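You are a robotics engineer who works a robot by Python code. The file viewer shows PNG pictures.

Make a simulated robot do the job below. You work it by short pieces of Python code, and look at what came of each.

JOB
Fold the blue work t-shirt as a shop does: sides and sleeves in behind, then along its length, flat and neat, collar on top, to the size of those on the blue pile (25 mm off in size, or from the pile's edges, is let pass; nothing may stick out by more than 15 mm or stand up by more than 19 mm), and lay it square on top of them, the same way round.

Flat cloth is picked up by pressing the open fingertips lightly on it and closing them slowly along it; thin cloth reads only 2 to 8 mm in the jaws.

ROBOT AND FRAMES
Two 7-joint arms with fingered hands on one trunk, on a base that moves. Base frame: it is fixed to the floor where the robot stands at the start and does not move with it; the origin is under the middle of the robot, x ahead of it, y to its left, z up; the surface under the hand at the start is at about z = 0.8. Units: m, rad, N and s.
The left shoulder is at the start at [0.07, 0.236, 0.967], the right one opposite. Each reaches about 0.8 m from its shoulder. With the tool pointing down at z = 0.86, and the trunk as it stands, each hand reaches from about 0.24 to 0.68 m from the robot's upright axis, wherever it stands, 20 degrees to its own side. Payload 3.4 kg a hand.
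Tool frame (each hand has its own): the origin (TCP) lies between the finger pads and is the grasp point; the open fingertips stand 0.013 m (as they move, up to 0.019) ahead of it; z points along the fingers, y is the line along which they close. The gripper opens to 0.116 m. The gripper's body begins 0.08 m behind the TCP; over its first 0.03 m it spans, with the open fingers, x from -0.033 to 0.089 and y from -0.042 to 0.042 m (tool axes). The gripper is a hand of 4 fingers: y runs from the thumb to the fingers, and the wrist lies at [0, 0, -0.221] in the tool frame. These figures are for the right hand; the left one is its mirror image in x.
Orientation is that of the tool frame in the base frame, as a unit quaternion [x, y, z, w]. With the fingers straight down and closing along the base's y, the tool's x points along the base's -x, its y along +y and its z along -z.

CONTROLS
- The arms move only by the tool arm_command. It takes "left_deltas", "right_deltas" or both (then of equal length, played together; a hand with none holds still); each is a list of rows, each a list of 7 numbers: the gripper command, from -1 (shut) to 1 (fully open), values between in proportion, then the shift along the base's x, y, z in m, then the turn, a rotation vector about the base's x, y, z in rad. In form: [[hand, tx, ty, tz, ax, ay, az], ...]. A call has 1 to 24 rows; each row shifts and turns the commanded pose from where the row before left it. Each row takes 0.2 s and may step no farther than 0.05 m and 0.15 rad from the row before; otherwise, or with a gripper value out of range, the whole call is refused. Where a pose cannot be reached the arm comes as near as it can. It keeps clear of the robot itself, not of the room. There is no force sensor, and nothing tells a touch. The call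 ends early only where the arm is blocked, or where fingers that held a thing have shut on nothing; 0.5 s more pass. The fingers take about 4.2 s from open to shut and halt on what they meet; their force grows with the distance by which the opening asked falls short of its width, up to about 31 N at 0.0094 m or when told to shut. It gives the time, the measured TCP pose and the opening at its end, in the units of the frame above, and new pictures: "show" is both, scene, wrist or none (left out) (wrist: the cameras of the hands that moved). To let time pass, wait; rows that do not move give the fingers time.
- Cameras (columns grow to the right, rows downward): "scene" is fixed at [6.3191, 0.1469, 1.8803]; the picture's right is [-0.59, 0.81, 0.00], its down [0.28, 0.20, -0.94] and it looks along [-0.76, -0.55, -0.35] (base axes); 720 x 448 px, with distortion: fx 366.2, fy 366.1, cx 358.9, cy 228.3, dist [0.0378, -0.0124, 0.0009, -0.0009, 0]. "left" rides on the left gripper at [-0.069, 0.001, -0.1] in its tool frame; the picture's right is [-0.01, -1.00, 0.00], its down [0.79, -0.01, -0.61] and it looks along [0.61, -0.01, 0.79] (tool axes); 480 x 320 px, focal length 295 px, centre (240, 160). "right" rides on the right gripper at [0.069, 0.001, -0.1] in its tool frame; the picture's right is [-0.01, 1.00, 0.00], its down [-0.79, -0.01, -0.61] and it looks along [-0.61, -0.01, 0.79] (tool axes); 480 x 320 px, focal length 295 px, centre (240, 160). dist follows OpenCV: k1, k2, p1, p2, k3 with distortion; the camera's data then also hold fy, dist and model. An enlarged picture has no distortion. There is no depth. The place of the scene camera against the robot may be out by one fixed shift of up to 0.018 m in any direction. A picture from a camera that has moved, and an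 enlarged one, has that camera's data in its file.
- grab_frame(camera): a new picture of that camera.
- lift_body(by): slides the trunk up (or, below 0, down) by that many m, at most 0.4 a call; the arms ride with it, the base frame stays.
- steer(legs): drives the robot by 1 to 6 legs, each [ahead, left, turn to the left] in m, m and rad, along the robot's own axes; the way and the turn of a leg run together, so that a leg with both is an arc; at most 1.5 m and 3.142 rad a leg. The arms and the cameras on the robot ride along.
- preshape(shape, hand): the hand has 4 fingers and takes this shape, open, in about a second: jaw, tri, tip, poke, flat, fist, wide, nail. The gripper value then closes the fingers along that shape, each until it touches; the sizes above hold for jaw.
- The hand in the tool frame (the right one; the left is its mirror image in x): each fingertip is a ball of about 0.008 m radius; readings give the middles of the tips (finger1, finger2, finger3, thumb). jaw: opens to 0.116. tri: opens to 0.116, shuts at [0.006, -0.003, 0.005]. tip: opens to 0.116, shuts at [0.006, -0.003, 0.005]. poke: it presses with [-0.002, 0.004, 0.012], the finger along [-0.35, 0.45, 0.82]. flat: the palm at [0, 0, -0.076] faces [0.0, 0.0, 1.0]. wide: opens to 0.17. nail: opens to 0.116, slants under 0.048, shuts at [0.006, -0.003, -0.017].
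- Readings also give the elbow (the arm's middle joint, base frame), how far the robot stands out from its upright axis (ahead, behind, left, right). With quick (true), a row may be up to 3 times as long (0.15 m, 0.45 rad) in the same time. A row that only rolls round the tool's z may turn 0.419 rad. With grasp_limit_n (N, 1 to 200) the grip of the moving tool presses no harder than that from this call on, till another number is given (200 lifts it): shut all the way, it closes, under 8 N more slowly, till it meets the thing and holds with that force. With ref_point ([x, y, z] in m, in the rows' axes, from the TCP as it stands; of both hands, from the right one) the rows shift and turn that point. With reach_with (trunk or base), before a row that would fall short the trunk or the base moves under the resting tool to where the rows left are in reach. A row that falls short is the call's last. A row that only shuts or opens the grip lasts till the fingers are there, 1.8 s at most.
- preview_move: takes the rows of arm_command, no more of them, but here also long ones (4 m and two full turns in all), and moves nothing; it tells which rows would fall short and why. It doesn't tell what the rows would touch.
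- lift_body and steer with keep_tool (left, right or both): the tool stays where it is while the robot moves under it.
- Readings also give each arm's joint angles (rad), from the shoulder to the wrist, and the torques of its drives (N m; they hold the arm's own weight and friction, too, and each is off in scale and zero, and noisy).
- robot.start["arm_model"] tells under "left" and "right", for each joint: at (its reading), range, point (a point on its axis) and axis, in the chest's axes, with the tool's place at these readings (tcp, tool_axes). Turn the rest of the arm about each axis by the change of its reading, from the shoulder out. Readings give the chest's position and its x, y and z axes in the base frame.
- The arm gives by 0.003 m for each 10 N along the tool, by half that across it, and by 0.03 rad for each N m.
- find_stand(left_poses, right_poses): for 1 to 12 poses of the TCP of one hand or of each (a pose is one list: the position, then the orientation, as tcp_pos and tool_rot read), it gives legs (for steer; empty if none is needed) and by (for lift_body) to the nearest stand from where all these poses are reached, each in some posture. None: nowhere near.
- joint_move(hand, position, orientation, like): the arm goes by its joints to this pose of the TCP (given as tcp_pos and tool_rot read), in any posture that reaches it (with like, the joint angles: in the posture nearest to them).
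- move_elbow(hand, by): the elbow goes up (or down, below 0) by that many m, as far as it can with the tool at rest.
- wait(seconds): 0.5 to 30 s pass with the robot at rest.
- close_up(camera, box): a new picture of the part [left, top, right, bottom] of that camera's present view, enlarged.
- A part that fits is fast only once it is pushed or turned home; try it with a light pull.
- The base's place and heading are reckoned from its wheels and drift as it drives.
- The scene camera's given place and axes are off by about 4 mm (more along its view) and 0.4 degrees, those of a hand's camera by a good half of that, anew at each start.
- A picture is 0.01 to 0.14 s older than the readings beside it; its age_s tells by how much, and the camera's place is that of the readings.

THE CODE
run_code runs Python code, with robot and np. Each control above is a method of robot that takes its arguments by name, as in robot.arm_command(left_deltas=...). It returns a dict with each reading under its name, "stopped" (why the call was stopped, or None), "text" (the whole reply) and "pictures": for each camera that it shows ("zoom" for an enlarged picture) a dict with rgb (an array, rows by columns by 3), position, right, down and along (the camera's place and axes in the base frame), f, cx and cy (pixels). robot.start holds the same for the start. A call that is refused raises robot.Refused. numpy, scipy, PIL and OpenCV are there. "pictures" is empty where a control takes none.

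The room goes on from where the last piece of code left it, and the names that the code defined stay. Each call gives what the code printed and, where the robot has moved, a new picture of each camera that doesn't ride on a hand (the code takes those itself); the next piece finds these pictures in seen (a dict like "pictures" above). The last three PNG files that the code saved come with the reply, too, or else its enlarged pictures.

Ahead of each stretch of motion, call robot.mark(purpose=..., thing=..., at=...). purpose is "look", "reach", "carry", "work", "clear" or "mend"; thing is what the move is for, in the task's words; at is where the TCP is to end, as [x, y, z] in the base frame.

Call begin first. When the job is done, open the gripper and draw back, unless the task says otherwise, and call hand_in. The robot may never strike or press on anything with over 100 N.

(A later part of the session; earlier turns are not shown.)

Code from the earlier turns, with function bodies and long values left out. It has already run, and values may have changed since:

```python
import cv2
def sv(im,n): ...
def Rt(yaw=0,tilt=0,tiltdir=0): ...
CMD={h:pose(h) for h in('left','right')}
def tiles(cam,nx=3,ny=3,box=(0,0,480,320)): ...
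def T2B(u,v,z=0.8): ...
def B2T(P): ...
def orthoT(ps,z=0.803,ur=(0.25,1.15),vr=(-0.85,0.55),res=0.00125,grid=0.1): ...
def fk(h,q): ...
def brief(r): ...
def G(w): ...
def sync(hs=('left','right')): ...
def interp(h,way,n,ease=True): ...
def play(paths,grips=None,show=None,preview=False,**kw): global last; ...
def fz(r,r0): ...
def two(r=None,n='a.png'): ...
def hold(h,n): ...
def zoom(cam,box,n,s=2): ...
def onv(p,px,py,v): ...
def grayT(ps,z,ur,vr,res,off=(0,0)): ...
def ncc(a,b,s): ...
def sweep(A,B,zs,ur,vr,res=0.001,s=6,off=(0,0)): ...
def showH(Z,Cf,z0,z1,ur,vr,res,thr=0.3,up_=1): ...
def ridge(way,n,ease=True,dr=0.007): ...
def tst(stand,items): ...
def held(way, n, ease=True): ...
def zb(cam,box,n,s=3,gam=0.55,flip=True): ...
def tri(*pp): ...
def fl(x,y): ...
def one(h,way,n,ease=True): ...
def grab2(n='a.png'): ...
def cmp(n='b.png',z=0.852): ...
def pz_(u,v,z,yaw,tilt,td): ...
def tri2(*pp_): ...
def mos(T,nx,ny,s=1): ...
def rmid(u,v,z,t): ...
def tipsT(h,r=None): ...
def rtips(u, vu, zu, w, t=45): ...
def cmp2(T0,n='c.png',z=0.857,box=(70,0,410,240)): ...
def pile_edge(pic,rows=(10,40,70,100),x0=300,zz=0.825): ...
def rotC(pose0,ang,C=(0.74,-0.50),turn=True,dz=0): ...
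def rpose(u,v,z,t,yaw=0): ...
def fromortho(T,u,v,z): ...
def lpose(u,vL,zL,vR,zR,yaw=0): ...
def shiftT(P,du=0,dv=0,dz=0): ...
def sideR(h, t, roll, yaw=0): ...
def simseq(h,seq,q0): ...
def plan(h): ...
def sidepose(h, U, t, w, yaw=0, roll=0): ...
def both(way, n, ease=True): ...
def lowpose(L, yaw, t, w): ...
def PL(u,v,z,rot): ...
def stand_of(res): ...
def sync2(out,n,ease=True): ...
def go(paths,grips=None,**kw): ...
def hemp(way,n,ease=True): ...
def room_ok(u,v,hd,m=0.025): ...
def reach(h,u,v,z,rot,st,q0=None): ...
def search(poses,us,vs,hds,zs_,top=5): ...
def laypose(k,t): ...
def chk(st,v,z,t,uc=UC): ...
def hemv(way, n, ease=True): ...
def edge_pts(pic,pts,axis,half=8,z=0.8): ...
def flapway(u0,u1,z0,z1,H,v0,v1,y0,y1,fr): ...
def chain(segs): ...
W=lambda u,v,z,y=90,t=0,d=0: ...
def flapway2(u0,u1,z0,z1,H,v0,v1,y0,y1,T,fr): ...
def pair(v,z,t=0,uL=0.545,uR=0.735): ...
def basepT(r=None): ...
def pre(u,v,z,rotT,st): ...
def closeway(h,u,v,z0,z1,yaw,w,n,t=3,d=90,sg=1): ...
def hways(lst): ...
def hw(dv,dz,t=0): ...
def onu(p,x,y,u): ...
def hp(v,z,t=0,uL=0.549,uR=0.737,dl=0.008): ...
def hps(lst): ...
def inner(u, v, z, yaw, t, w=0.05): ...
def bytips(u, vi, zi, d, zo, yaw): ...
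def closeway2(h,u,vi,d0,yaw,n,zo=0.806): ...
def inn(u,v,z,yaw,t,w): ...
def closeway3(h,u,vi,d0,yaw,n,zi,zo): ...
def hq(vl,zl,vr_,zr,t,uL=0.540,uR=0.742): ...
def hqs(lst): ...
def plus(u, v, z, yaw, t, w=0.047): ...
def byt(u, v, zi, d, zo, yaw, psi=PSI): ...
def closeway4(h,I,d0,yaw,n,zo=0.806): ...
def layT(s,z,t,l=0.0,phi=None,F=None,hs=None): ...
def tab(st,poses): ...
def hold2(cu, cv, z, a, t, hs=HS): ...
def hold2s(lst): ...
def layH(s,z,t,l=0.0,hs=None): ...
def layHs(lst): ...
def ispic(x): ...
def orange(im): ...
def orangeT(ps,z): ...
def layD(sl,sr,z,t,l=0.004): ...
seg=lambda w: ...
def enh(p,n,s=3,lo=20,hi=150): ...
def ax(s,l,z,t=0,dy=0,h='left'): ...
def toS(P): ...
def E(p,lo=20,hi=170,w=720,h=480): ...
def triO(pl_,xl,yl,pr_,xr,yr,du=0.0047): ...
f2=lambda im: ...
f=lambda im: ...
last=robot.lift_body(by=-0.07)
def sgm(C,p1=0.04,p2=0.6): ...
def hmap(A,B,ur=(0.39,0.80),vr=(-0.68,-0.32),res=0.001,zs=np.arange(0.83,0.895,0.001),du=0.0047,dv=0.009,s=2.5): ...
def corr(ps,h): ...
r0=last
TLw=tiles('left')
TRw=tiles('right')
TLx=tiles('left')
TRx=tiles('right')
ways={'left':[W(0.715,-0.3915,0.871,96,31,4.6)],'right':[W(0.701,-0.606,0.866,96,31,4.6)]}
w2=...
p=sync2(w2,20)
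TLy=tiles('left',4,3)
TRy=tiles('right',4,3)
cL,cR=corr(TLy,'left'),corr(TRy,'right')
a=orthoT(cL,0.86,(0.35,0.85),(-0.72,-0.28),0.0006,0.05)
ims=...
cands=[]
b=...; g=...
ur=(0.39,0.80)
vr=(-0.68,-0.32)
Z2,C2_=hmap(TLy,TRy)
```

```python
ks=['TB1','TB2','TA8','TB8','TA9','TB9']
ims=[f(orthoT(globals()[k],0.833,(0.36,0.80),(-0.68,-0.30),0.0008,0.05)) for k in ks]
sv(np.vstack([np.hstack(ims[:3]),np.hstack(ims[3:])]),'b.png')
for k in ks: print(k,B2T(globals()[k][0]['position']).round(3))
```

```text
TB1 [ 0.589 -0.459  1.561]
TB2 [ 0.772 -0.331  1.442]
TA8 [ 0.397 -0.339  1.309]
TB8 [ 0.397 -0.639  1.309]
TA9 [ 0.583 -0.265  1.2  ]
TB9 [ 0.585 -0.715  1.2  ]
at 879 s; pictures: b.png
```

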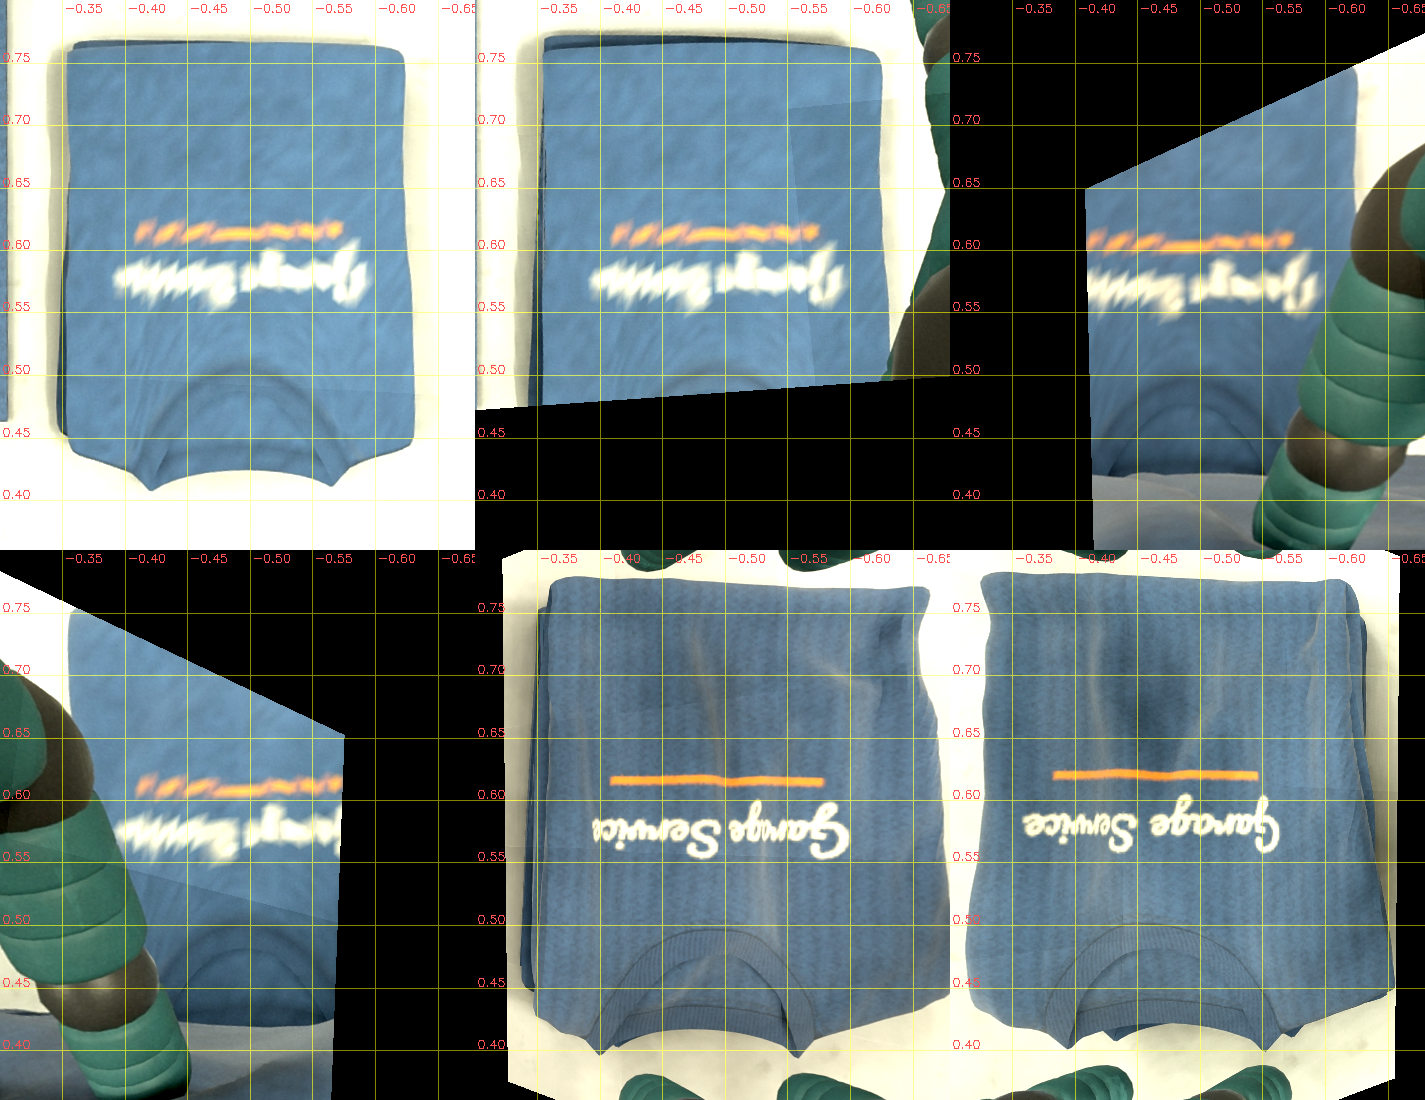

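```python
from scipy.optimize import minimize
def tipPose(P,off,a,t):
    r=Rt(a+90,t,a); c=np.array(P)-r.apply(off); return c,r
def asW(cr,a,t): return W(*cr[0],a+90,t,a)
def hull(c,r,h):
    sg=1 if h=='right' else -1
    pts=[(x,y,z) for x in(-.033,.033) for y,z in((-.07,-.04),(.07,-.04),(-.07,-.123),(.07,-.123),(-.02,.013),(.02,.013))]
    pts+=[(x,y,z) for x in(-.045,.045) for y in(-.045,.045) for z in(-.15,-.27)]
    return c+r.apply(pts)
def hdist(A,B):
    best=-9
    for az in np.radians(np.arange(0,360,2)):
        for el in np.radians(np.arange(-60,61,3)):
            n=np.array([np.cos(az)*np.cos(el),np.sin(az)*np.cos(el),np.sin(el)]); best=max(best,(A@n).min()-(B@n).max())
    return best
b=basepT(); st=(b[0],b[1],b[2],1.154)
for aL,aR,tR in ((-10,22,34),(-18,28,34),(-18,20,36)):
    Lp=tipPose((0.672,-0.339,0.827),(0.019,-0.010,0.005),aL,30)
    R0_=tipPose((0.731,-0.438,0.853),(0,0.010,0.005),aR,tR); R1_=tipPose((0.732,-0.410,0.853),(0,0.010,0.005),aR,tR)
    print(aL,aR,Lp[0].round(3),R1_[0].round(3),'gap',round(hdist(hull(*Lp,'left'),hull(*R1_,'right')),3))
    tab(st,[[('left',*Lp[0],Lp[1]),('right',*R0_[0],R0_[1]),('right',*R1_[0],R1_[1])]])
```

```text
-10 22 [ 0.664 -0.318  0.826] [ 0.737 -0.408  0.863] gap 0.023
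(np.float64(0.04224790481444504), np.float64(-0.5005511008266685), np.float64(4.433184154338864), 1.154) False 0.82/0.49 -- --
-18 28 [ 0.667 -0.317  0.826] [ 0.737 -0.407  0.863] gap 0.022
(np.float64(0.04224790481444504), np.float64(-0.5005511008266685), np.float64(4.433184154338864), 1.154) False 0.89/0.49 -- --
-18 20 [ 0.667 -0.317  0.826] [ 0.737 -0.408  0.863] gap 0.02
(np.float64(0.04224790481444504), np.float64(-0.5005511008266685), np.float64(4.433184154338864), 1.154) False 0.89/0.49 -- --
at 879 s; pictures: none, as the robot has not moved
```

```python
P0L=orangeT(corr(TLy,'left'),0.865); P0R=orangeT(corr(TRy,'right'),0.865)
def ends(P):
    P=P[(abs(P[:,0]-0.63)<0.05)&(P[:,1]>-0.62)&(P[:,1]<-0.36)]; o=np.argsort(P[:,1]); n=max(3,len(P)//40)
    return np.r_[P[o[-n:]].mean(0),P[o[:n]].mean(0)].round(4)
print(ends(P0L),ends(P0R))
robot.mark(purpose='reach',thing='far fold of the blue t-shirt and side of the pile',at=list(map(float,T2B(0.737,-0.436,0.863))))
last=robot.steer(legs=[[0.07,0.062,0.0]]); sync(); brief(last); print(basepT())
pp=grab2()
TLz=tiles('left',4,3); TRz=tiles('right',4,3)
print(ends(orangeT(corr(TLz,'left'),0.865)),ends(orangeT(corr(TRz,'right'),0.865)))
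cL,cR=corr(TLz,'left'),corr(TRz,'right')
a=orthoT(cL,0.833,(0.45,0.82),(-0.52,-0.28),0.0004,0.02); b=orthoT(cR,0.855,(0.45,0.82),(-0.68,-0.33),0.0004,0.02)
sv(f(np.hstack([a,b])),'b.png')
```

```text
[ 0.6152 -0.414   0.6348 -0.5678] [ 0.6161 -0.4144  0.6368 -0.5715]
t 881.0 stopped None base [0.1673, -0.4102, 0.218] chest [0.1739, -0.4073, 1.1543]
left T [ 0.6331 -0.261   1.1075] w 0.1152 zaxis [ 0.105  0.007 -0.994] xaxis [ 0.11  -0.994  0.005] q [1.861, 0.49, -1.433, 1.375, -1.452, 1.817, 0.942] tq [13.18, -0.06, 6.53, -1.08, 0.09, 0.03, -0.01]
right T [ 0.6624 -0.6053  1.1083] w 0.1159 zaxis [ 0.109  0.008 -0.994] xaxis [ 0.106 -0.994  0.004] q [1.93, 0.733, -1.536, 1.449, -1.41, 1.791, 0.709] tq [14.44, -1.27, 7.11, 0.82, 0.02, 0.11, -0.08]
(np.float64(0.10858304188664587), np.float64(-0.42949162158841114), np.float64(4.4904799338519465))
[ 0.6146 -0.4146  0.6344 -0.569 ] [ 0.6165 -0.4147  0.6369 -0.5707]
at 881 s; pictures: scene, a.png, b.png
```

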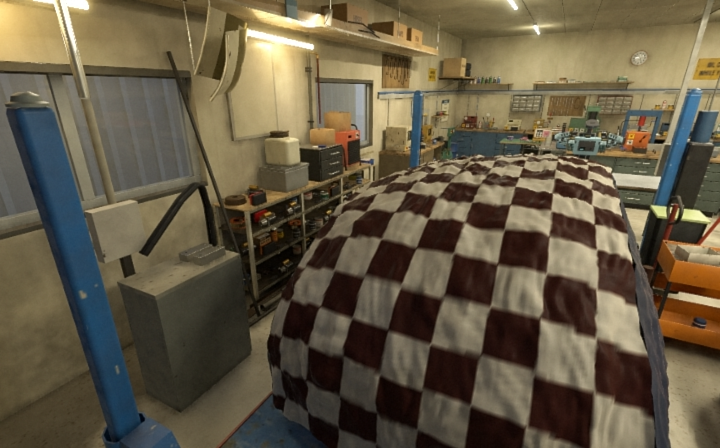

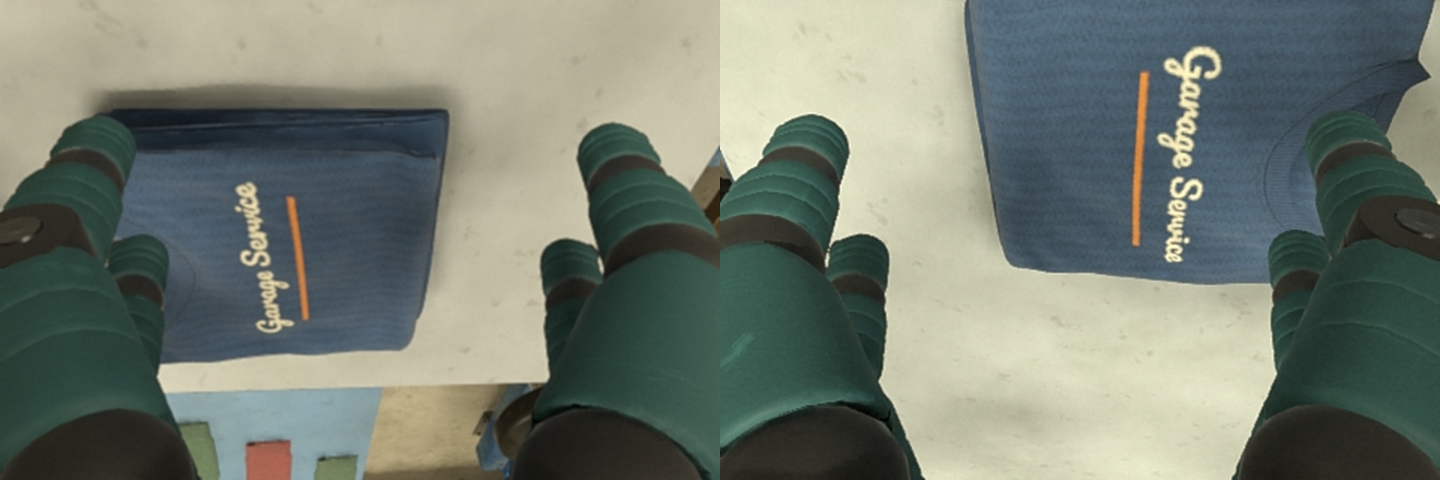

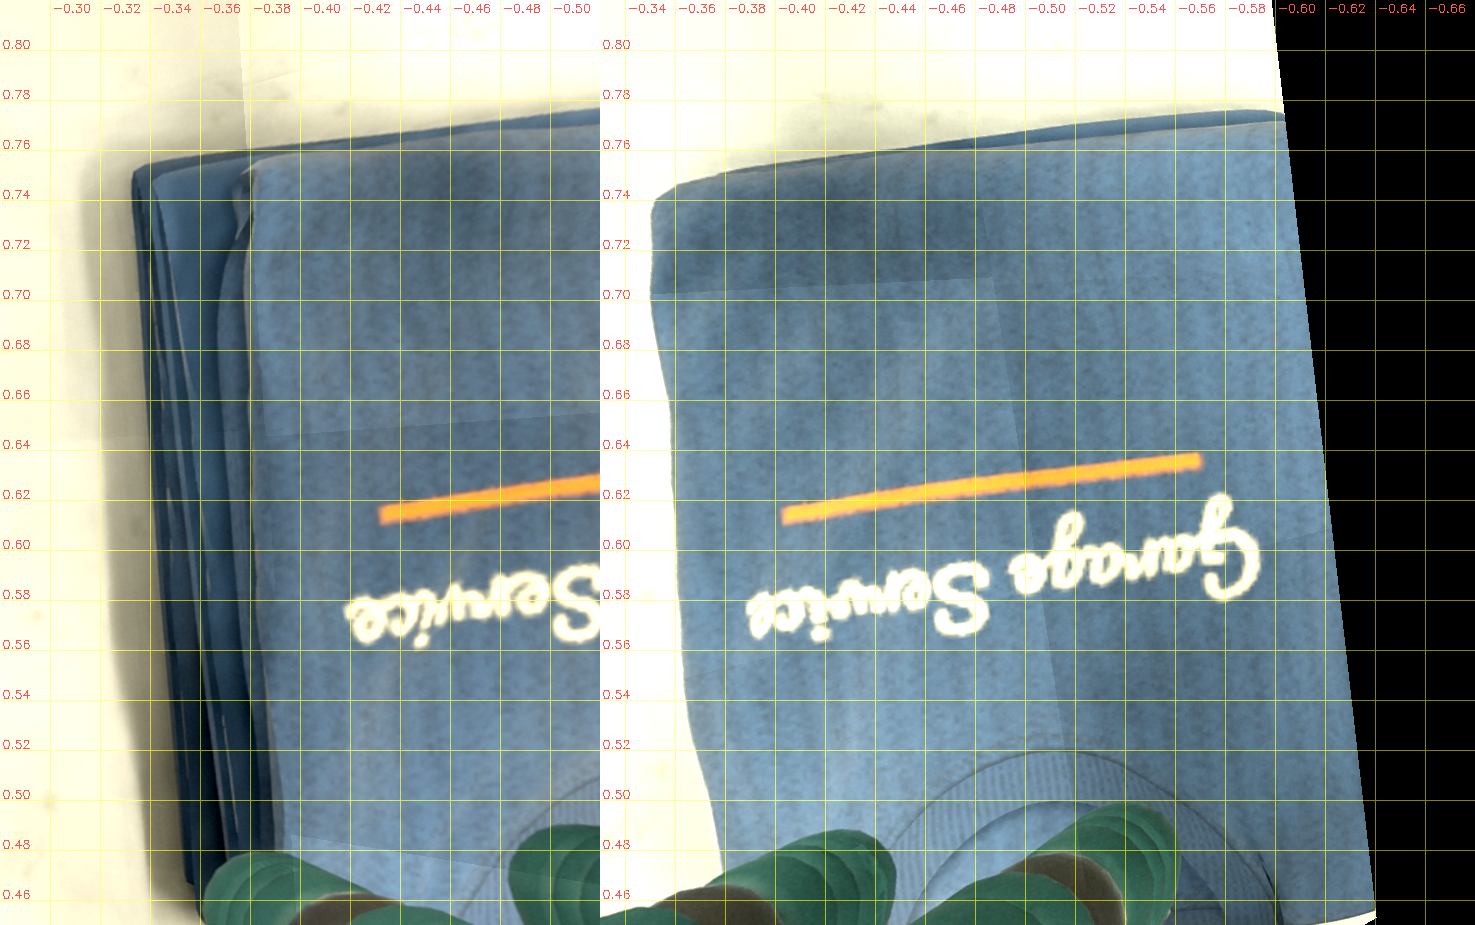

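```python
b=basepT(); st=(b[0],b[1],b[2],1.154)
aL,tL,aR,tR=-16,27,24,27
offL=(0.019,-0.010,0.005); offR=(0,0.010,0.005)
LP=lambda u,v,z:asW(tipPose((u,v,z),offL,aL,tL),aL,tL)
RP=lambda u,v,z:asW(tipPose((u,v,z),offR,aR,tR),aR,tR)
Lp=tipPose((0.668,-0.341,0.827),offL,aL,tL); R0_=tipPose((0.731,-0.440,0.853),offR,aR,tR); R1_=tipPose((0.732,-0.412,0.853),offR,aR,tR)
print('gap',round(hdist(hull(*Lp,'left'),hull(*R1_,'right')),3))
tab(st,[[('left',*Lp[0],Lp[1]),('right',*R0_[0],R0_[1]),('right',*R1_[0],R1_[1])]])
ways={'left':[W(0.655,-0.29,0.97,80,22,-10),LP(0.667,-0.327,0.88),LP(0.667,-0.328,0.845)],
      'right':[W(0.715,-0.50,0.98,108,22,18),RP(0.73,-0.442,0.91),RP(0.731,-0.440,0.885)]}
p=sync2(ways,21)
if go(p,{'left':G(0.004),'right':G(0.004)}):
    r0=last; print(tipsT('left'),tipsT('right'))
    pp=grab2()
    TLa_=tiles('left'); TRa_=tiles('right')
    a=orthoT(corr(TLa_,'left'),0.833,(0.58,0.80),(-0.46,-0.28),0.0003,0.02); b=orthoT(corr(TRa_,'right'),0.865,(0.58,0.80),(-0.50,-0.30),0.0003,0.02)
    sv(f(np.hstack([a,b])),'b.png')
```

```text
gap 0.021
(np.float64(0.10858304188664587), np.float64(-0.42949162158841114), np.float64(4.4904799338519465), 1.154) True 0.75/0.44 0.78/0.50 0.68/0.51
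every row is in reach
t 886.1 stopped None base [0.1674, -0.4102, 0.218] chest [0.1727, -0.4082, 1.1552]
left T [ 0.6597 -0.3074  0.8455] w 0.0029 zaxis [ 0.44  -0.129 -0.889] xaxis [-0.278 -0.961  0.002] q [1.396, 0.607, -1.698, 1.709, -2.128, 1.042, 0.908] tq [11.16, 0.44, 6.53, 0.55, -0.25, -0.28, -0.07]
right T [ 0.7353 -0.4383  0.8942] w 0.004 zaxis [ 0.414  0.187 -0.891] xaxis [ 0.404 -0.915 -0.004] q [1.531, 0.429, -1.707, 1.393, -1.895, 1.042, 0.738] tq [16.26, -0.47, 7.37, 1.64, -0.27, -0.3, -0.16]
[[ 0.6584 -0.2874  0.8365]
 [ 0.6482 -0.3237  0.8361]
 [ 0.6652 -0.3287  0.8464]
 [ 0.6762 -0.2926  0.8451]] [[ 0.7372 -0.4585  0.8855]
 [ 0.7214 -0.4232  0.8858]
 [ 0.7376 -0.4164  0.8943]
 [ 0.7532 -0.4511  0.8945]]
at 886 s; pictures: scene, a.png, b.png
```

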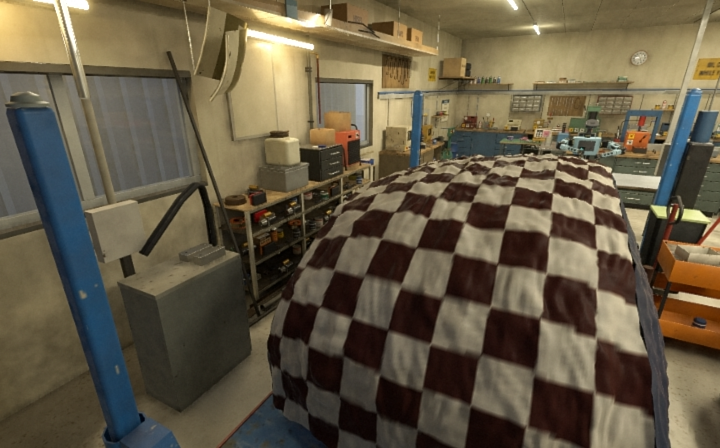

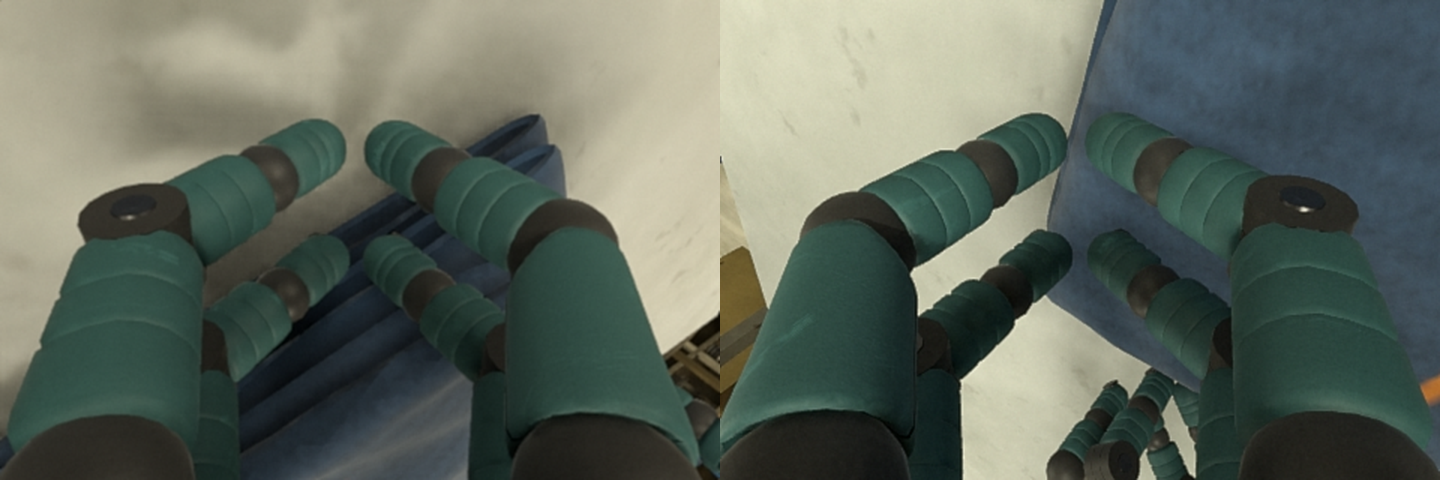

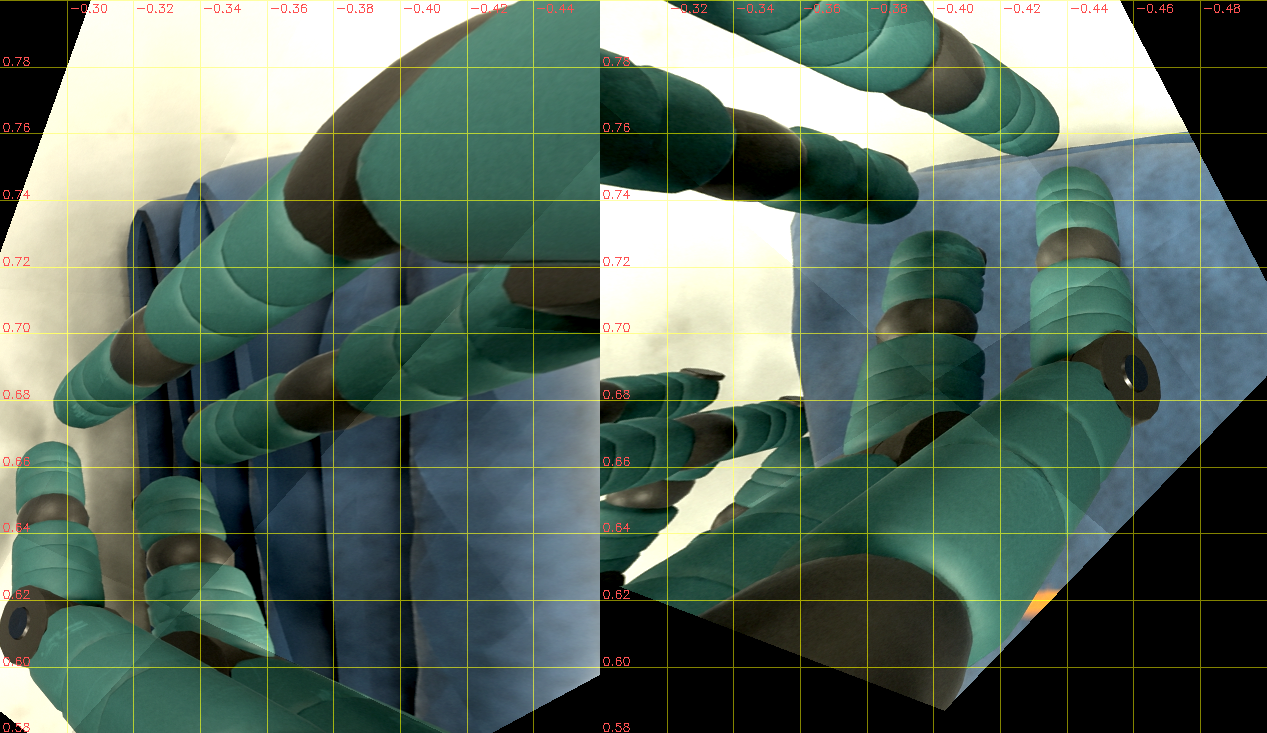

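```python
ways={'left':[LP(0.667,-0.331,0.827),LP(0.668,-0.3405,0.826)],'right':[RP(0.731,-0.440,0.866),RP(0.731,-0.440,0.8545)]}
p=sync2(ways,6); go(p)
print(tipsT('left'),tipsT('right'),last['right_fingertips'],fz(last,r0))
pp=grab2()
TLb_=tiles('left'); TRb_=tiles('right')
```

```text
every row is in reach
t 887.9 stopped None base [0.1674, -0.4101, 0.218] chest [0.172, -0.4077, 1.1552]
left T [ 0.6598 -0.3181  0.8263] w 0.0029 zaxis [ 0.441 -0.128 -0.888] xaxis [-0.275 -0.961  0.003] q [1.358, 0.56, -1.709, 1.665, -2.169, 1.023, 0.935] tq [10.58, -2.88, 6.74, 1.92, 0.25, -1.03, -0.11]
right T [ 0.7352 -0.4388  0.8653] w 0.004 zaxis [ 0.414  0.184 -0.891] xaxis [ 0.405 -0.914 -0.   ] q [1.48, 0.415, -1.728, 1.363, -1.936, 0.993, 0.747] tq [14.11, -2.05, 6.7, 2.29, 0.11, -0.58, -0.12]
[[ 0.6584 -0.2981  0.8173]
 [ 0.6483 -0.3344  0.8169]
 [ 0.6642 -0.3384  0.8258]
 [ 0.6762 -0.3033  0.8259]] [[ 0.7373 -0.458   0.8566]
 [ 0.7213 -0.4237  0.8568]
 [ 0.7375 -0.4169  0.8653]
 [ 0.7532 -0.4516  0.8656]] [[0.0184, 0.0092, 0.0051], [-0.0194, 0.0097, 0.0046], [-0.0191, -0.0098, 0.005], [0.019, -0.0102, 0.0048]] {'left': 0.0, 'right': 3.2}
at 888 s; pictures: scene, a.png
```

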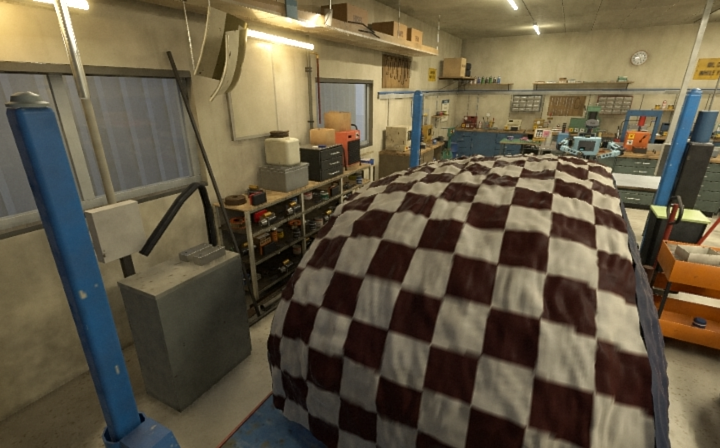

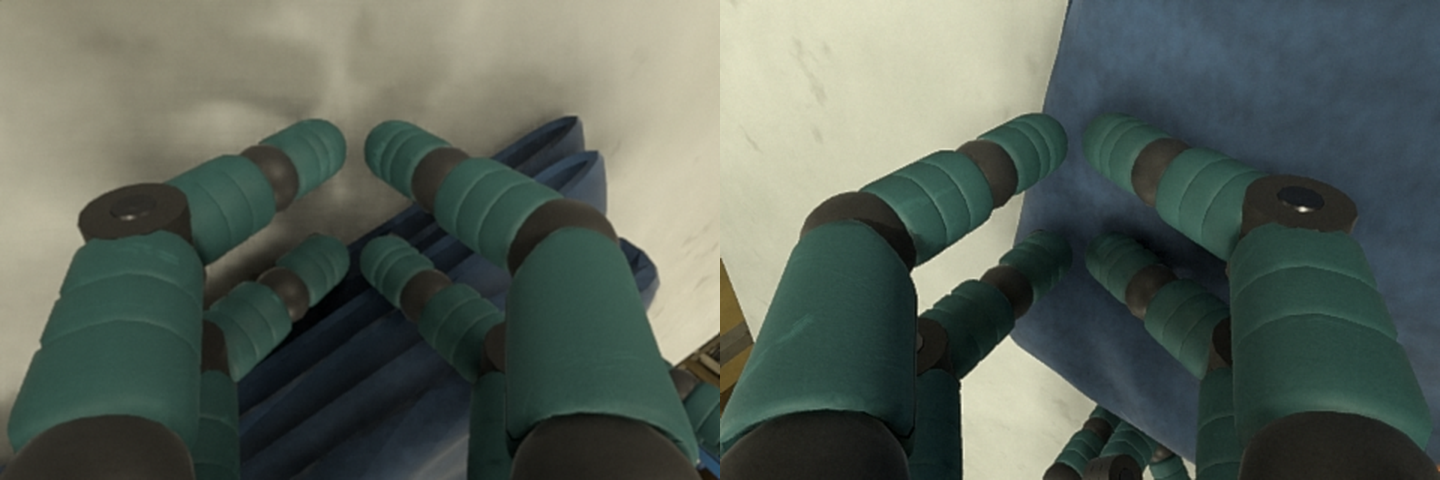

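```python
robot.mark(purpose='work',thing='far fold of the blue t-shirt (slide it square on the steadied pile)',at=list(map(float,RP(0.732,-0.42,0.8545)[0])))
ways={'left':[CMD['left']],'right':[RP(0.732,-0.420,0.8545)]}
p=sync2(ways,6); go(p)
print(tipsT('left'),tipsT('right'),last['right_fingertips'],fz(last,r0))
pp=grab2()
TLc_=tiles('left'); TRc_=tiles('right')
ur=(0.58,0.80)
a=np.hstack([orthoT(corr(x,'left'),0.845,ur,(-0.44,-0.30),0.0004,0.02) for x in (TLb_,TLc_)])
b=np.hstack([orthoT(corr(x,'right'),0.865,ur,(-0.50,-0.32),0.0004,0.02) for x in (TRb_,TRc_)])
sv(f(np.hstack([a,b])),'b.png')
def E2(ps,box,s=4):
    # view of a region of the full picture rebuilt from the tiles
    return None
z1=robot.close_up(camera='left',box=[300,50,480,230])['pictures']['zoom']; enh(z1,'c.png',2)
```

```text
every row is in reach
t 889.8 stopped None base [0.1674, -0.4102, 0.218] chest [0.1719, -0.4078, 1.1552]
left T [ 0.6596 -0.3183  0.8263] w 0.0025 zaxis [ 0.441 -0.128 -0.888] xaxis [-0.275 -0.961  0.003] q [1.358, 0.56, -1.709, 1.665, -2.169, 1.023, 0.935] tq [11.05, -2.52, 7.16, 2.37, 0.16, -1.06, -0.1]
right T [ 0.7359 -0.419   0.8654] w 0.004 zaxis [ 0.414  0.184 -0.891] xaxis [ 0.405 -0.914 -0.   ] q [1.477, 0.349, -1.721, 1.309, -1.936, 1.004, 0.756] tq [14.56, -2.4, 6.66, 2.87, 0.12, -0.76, -0.07]
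[[ 0.6582 -0.2983  0.8173]
 [ 0.6481 -0.3346  0.8169]
 [ 0.6655 -0.3396  0.8263]
 [ 0.676  -0.3034  0.8259]] [[ 0.7372 -0.4393  0.8559]
 [ 0.7212 -0.4052  0.8573]
 [ 0.7383 -0.3971  0.8654]
 [ 0.754  -0.4318  0.8657]] [[0.0191, 0.0106, 0.0052], [-0.0186, 0.0107, 0.0037], [-0.0191, -0.0098, 0.005], [0.019, -0.0102, 0.0048]] {'left': -1.0, 'right': 2.6}
at 890 s; pictures: scene, a.png, b.png, c.png
```

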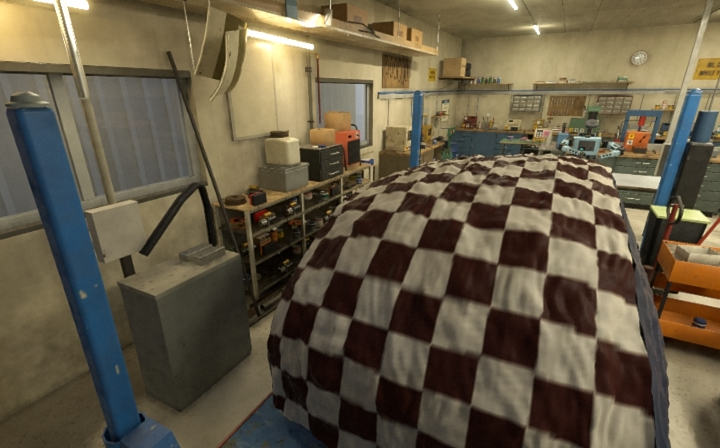

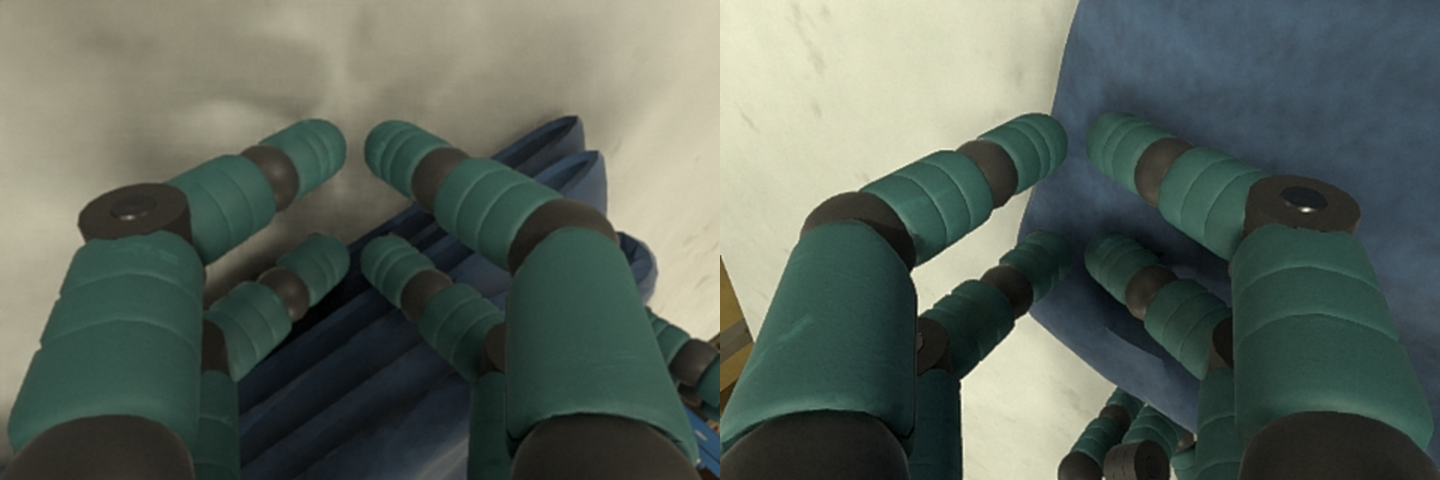

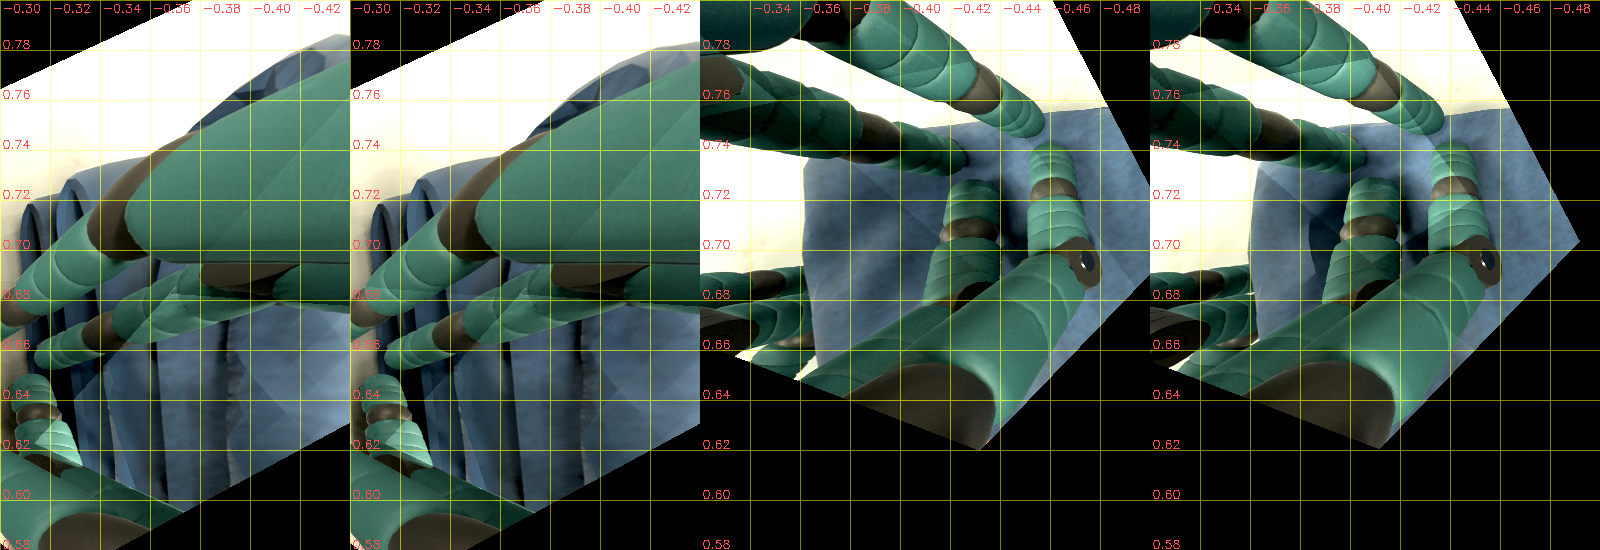

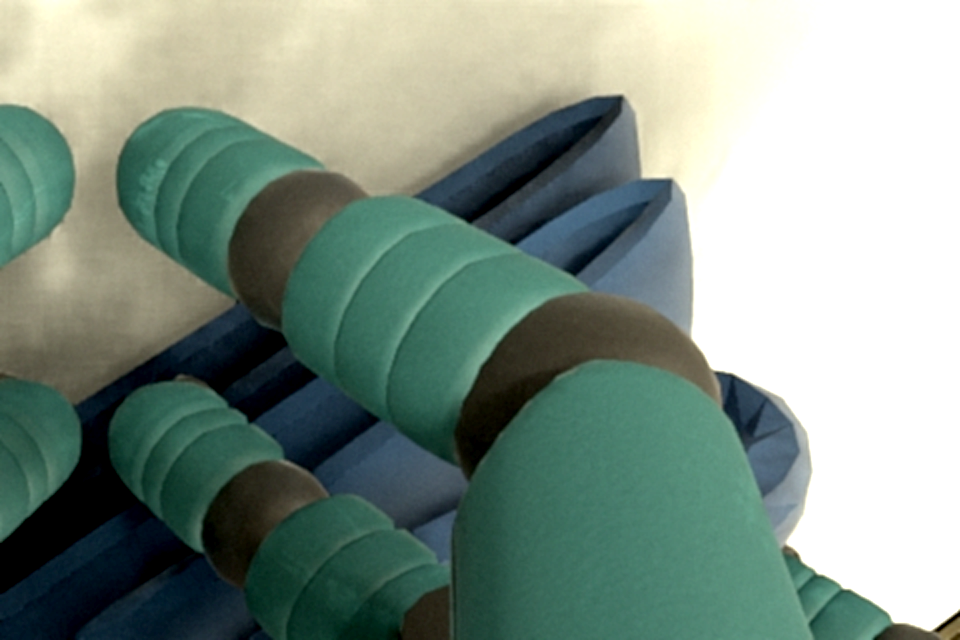

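```python
def track(A,B,uc,vc,z,hw=0.012,rng=0.028,res=0.0004):
    a=grayT(A,z,(uc-hw,uc+hw),(vc-hw,vc+hw),res); b=grayT(B,z,(uc-hw-rng,uc+hw+rng),(vc-hw-rng,vc+hw+rng),res)
    m=cv2.matchTemplate(b,a,cv2.TM_CCOEFF_NORMED); _,mx,_,loc=cv2.minMaxLoc(m)
    return round(rng-loc[1]*res,4),round(rng-loc[0]*res,4),round(mx,2)
for uc,vc in ((0.74,-0.485),(0.725,-0.485),(0.71,-0.49),(0.72,-0.38),(0.70,-0.38),(0.68,-0.385)):
    print(uc,vc,[track(TRb_,TRc_,uc,vc,z,0.009) for z in (0.858,0.865)])
for uc,vc in ((0.65,-0.39),(0.63,-0.40),(0.65,-0.43),(0.64,-0.37)):
    print('L',uc,vc,track(TLb_,TLc_,uc,vc,0.86,0.009))
z1=robot.close_up(camera='right',box=[180,0,480,200])['pictures']['zoom']; enh(z1,'a.png',3,15,130)
z2=robot.close_up(camera='right',box=[180,120,480,320])['pictures']['zoom']; enh(z2,'b.png',3,15,130)
```

```text
0.74 -0.485 [(0.0028, 0.0096, 0.4), (0.0024, 0.01, 0.38)]
0.725 -0.485 [(0.0024, 0.006, 0.31), (-0.014, 0.0156, 0.44)]
0.71 -0.49 [(0.0028, 0.0048, 0.47), (0.0008, 0.02, 0.58)]
0.72 -0.38 [(-0.0112, -0.0028, 0.39), (0.002, 0.0036, 0.59)]
0.7 -0.38 [(-0.002, 0.0164, 0.38), (0.0, 0.004, 0.65)]
0.68 -0.385 [(0.0068, 0.0192, 0.36), (0.0, 0.0028, 0.46)]
L 0.65 -0.39 (0.0008, -0.0024, 0.83)
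L 0.63 -0.4 (0.0008, -0.002, 0.84)
L 0.65 -0.43 (0.0004, 0.0036, 0.78)
L 0.64 -0.37 (0.0004, -0.0012, 0.89)
at 890 s; pictures: a.png, b.png
```

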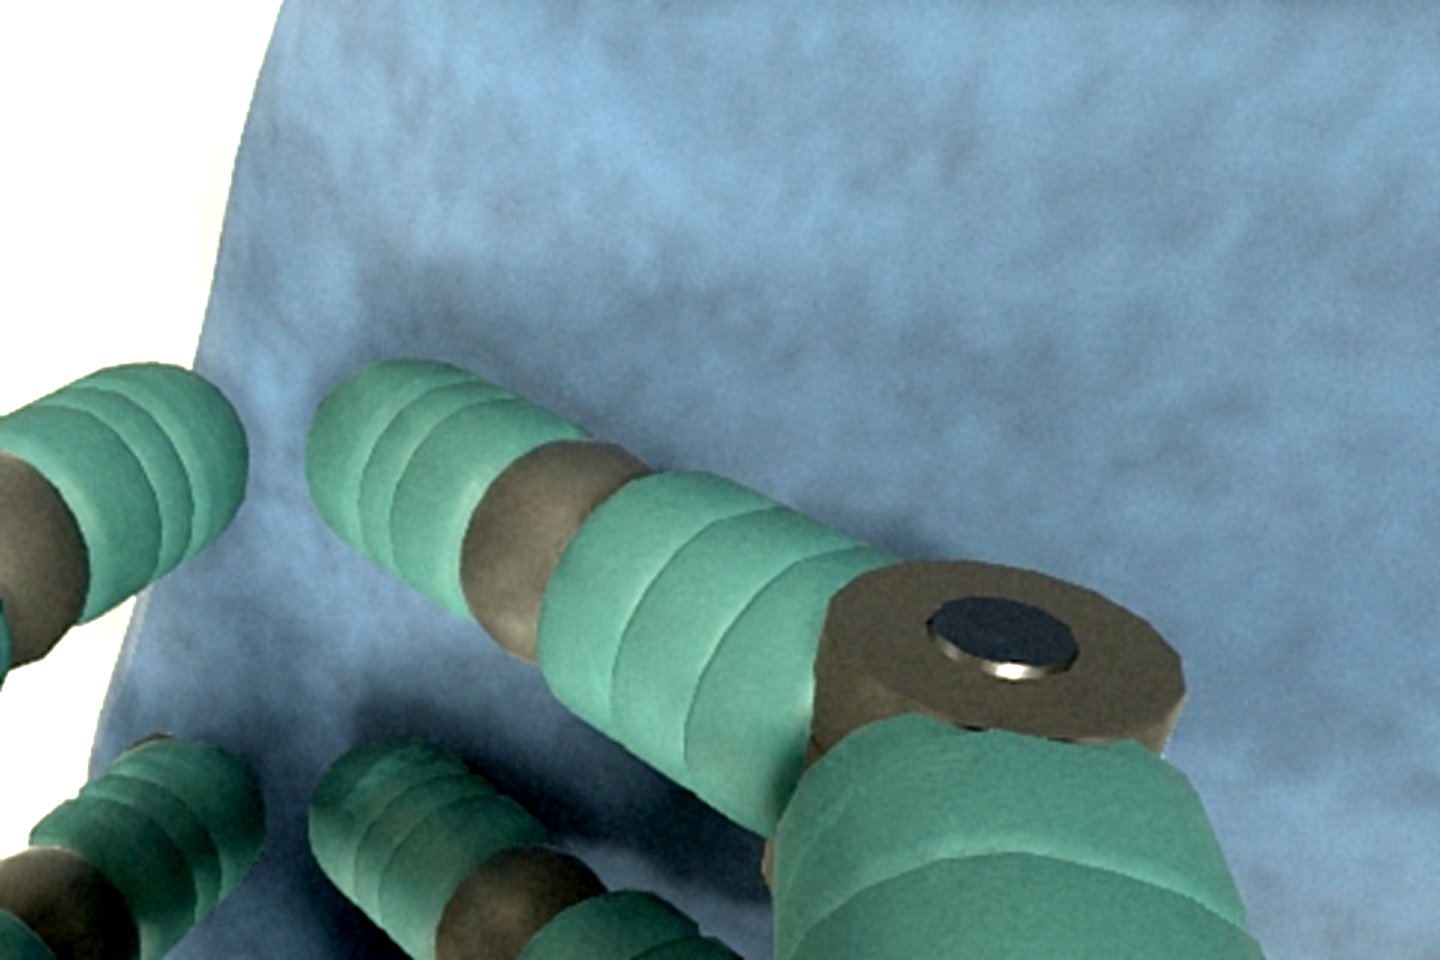

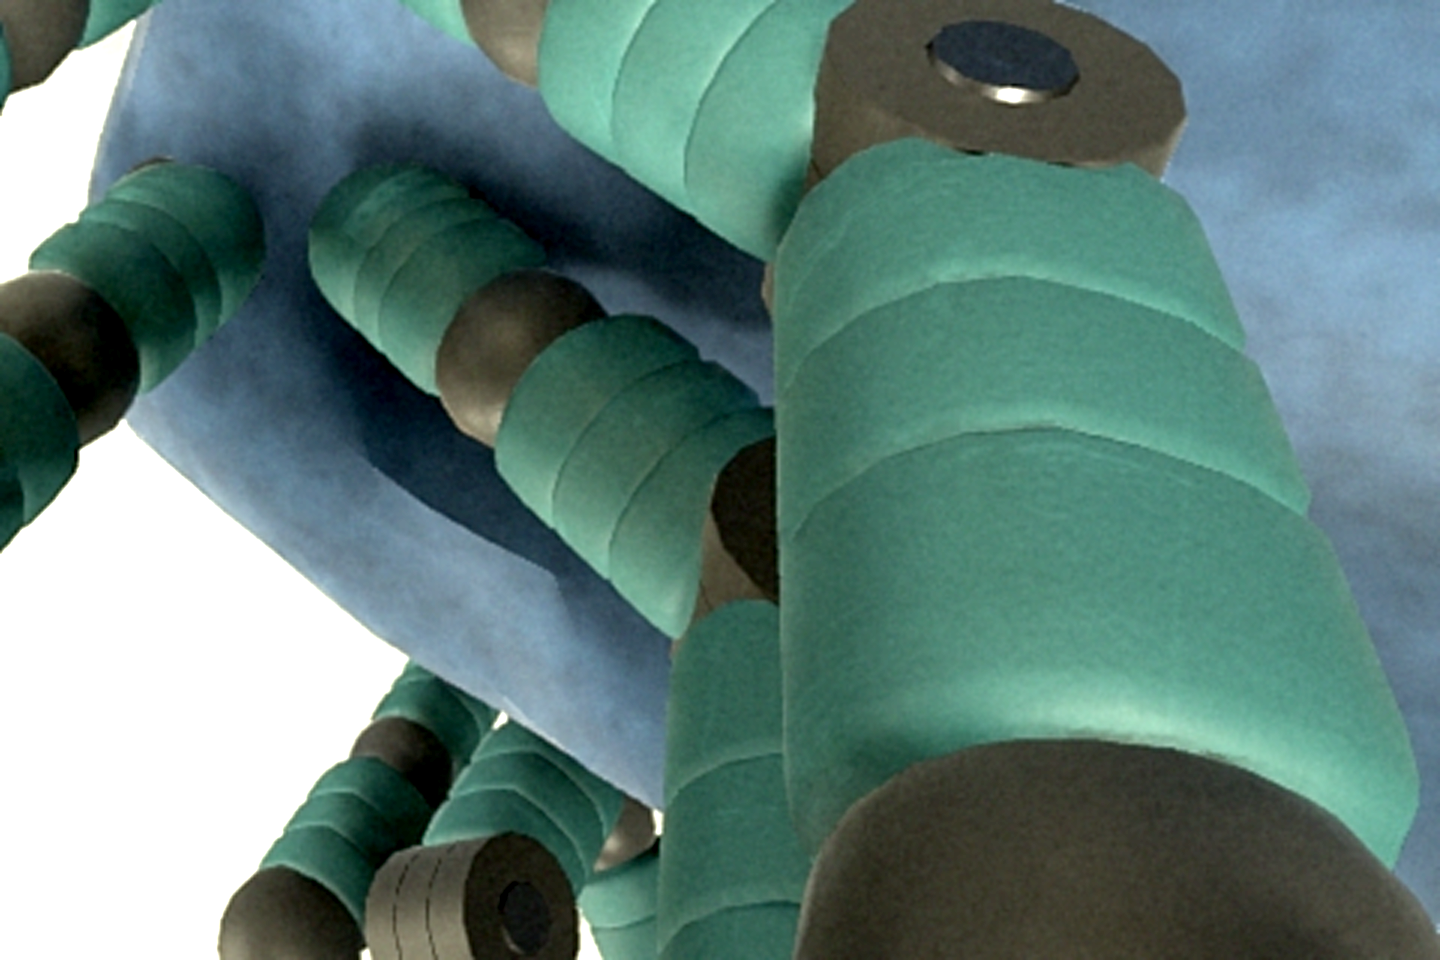

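```python
ways={'left':[LP(0.667,-0.331,0.835),LP(0.664,-0.328,0.90),W(0.63,-0.35,1.0,90,8,0),W(0.60,-0.36,1.04,95.3,0,5.3)],
      'right':[RP(0.731,-0.421,0.872),RP(0.725,-0.435,0.91),W(0.66,-0.56,1.0,100,8,10),W(0.62,-0.62,1.04,95.3,0,5.3)]}
p=sync2(ways,16)
robot.mark(purpose='mend',thing='far fold of the blue t-shirt (to lift it square on the pile)',at=list(map(float,T2B(0.735,-0.578,0.86))))
g=[G(0.004)]*3+[G(0.075)]*13
if go(p,{'left':g,'right':g}):
    print(room_ok(0.208,-0.4217,4.5))
    last=robot.steer(legs=[[0.10,0.0,0.0]]); sync(); brief(last); print(basepT())
    pp=grab2()
    TLd_=tiles('left',4,3); TRd_=tiles('right',4,3)
    cL,cR=corr(TLd_,'left'),corr(TRd_,'right')
    a=orthoT(cL,0.855,(0.55,0.82),(-0.67,-0.31),0.0005,0.02); b=orthoT(cR,0.855,(0.55,0.82),(-0.67,-0.31),0.0005,0.02)
    sv(f(np.hstack([a,b])),'b.png')
```

```text
every row is in reach
t 894.2 stopped None base [0.1674, -0.4102, 0.218] chest [0.1727, -0.4094, 1.1543]
left T [ 0.5983 -0.3626  1.0401] w 0.0745 zaxis [-0.001  0.001 -1.   ] xaxis [ 0.093 -0.996 -0.002] q [1.731, 0.283, -1.443, 1.395, -1.449, 1.766, 1.147] tq [12.52, -0.02, 6.2, -1.02, 0.14, 0.03, 0.01]
right T [ 0.6188 -0.6229  1.0406] w 0.0745 zaxis [ 0.001  0.001 -1.   ] xaxis [ 0.091 -0.996 -0.001] q [1.824, 0.878, -1.566, 1.667, -1.393, 1.749, 0.791] tq [12.49, -1.25, 7.32, 1.3, 0.09, 0.15, -0.13]
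True
t 896.2 stopped None base [0.2658, -0.3884, 0.218] chest [0.2669, -0.3887, 1.1543]
left T [ 0.694  -0.3545  1.0404] w 0.0745 zaxis [ 0.     0.003 -1.   ] xaxis [ 0.094 -0.996 -0.003] q [1.731, 0.283, -1.443, 1.396, -1.449, 1.765, 1.148] tq [12.51, -0.03, 6.36, -1.33, 0.01, 0.03, -0.07]
right T [ 0.7147 -0.6149  1.041 ] w 0.0745 zaxis [ 0.003  0.003 -1.   ] xaxis [ 0.096 -0.995 -0.002] q [1.824, 0.88, -1.566, 1.67, -1.391, 1.749, 0.791] tq [12.51, -2.39, 7.01, 0.55, -0.06, 0.0, -0.15]
(np.float64(0.20915842025861994), np.float64(-0.42161232813441135), np.float64(4.4904799338519465))
at 896 s; pictures: scene, a.png, b.png
```

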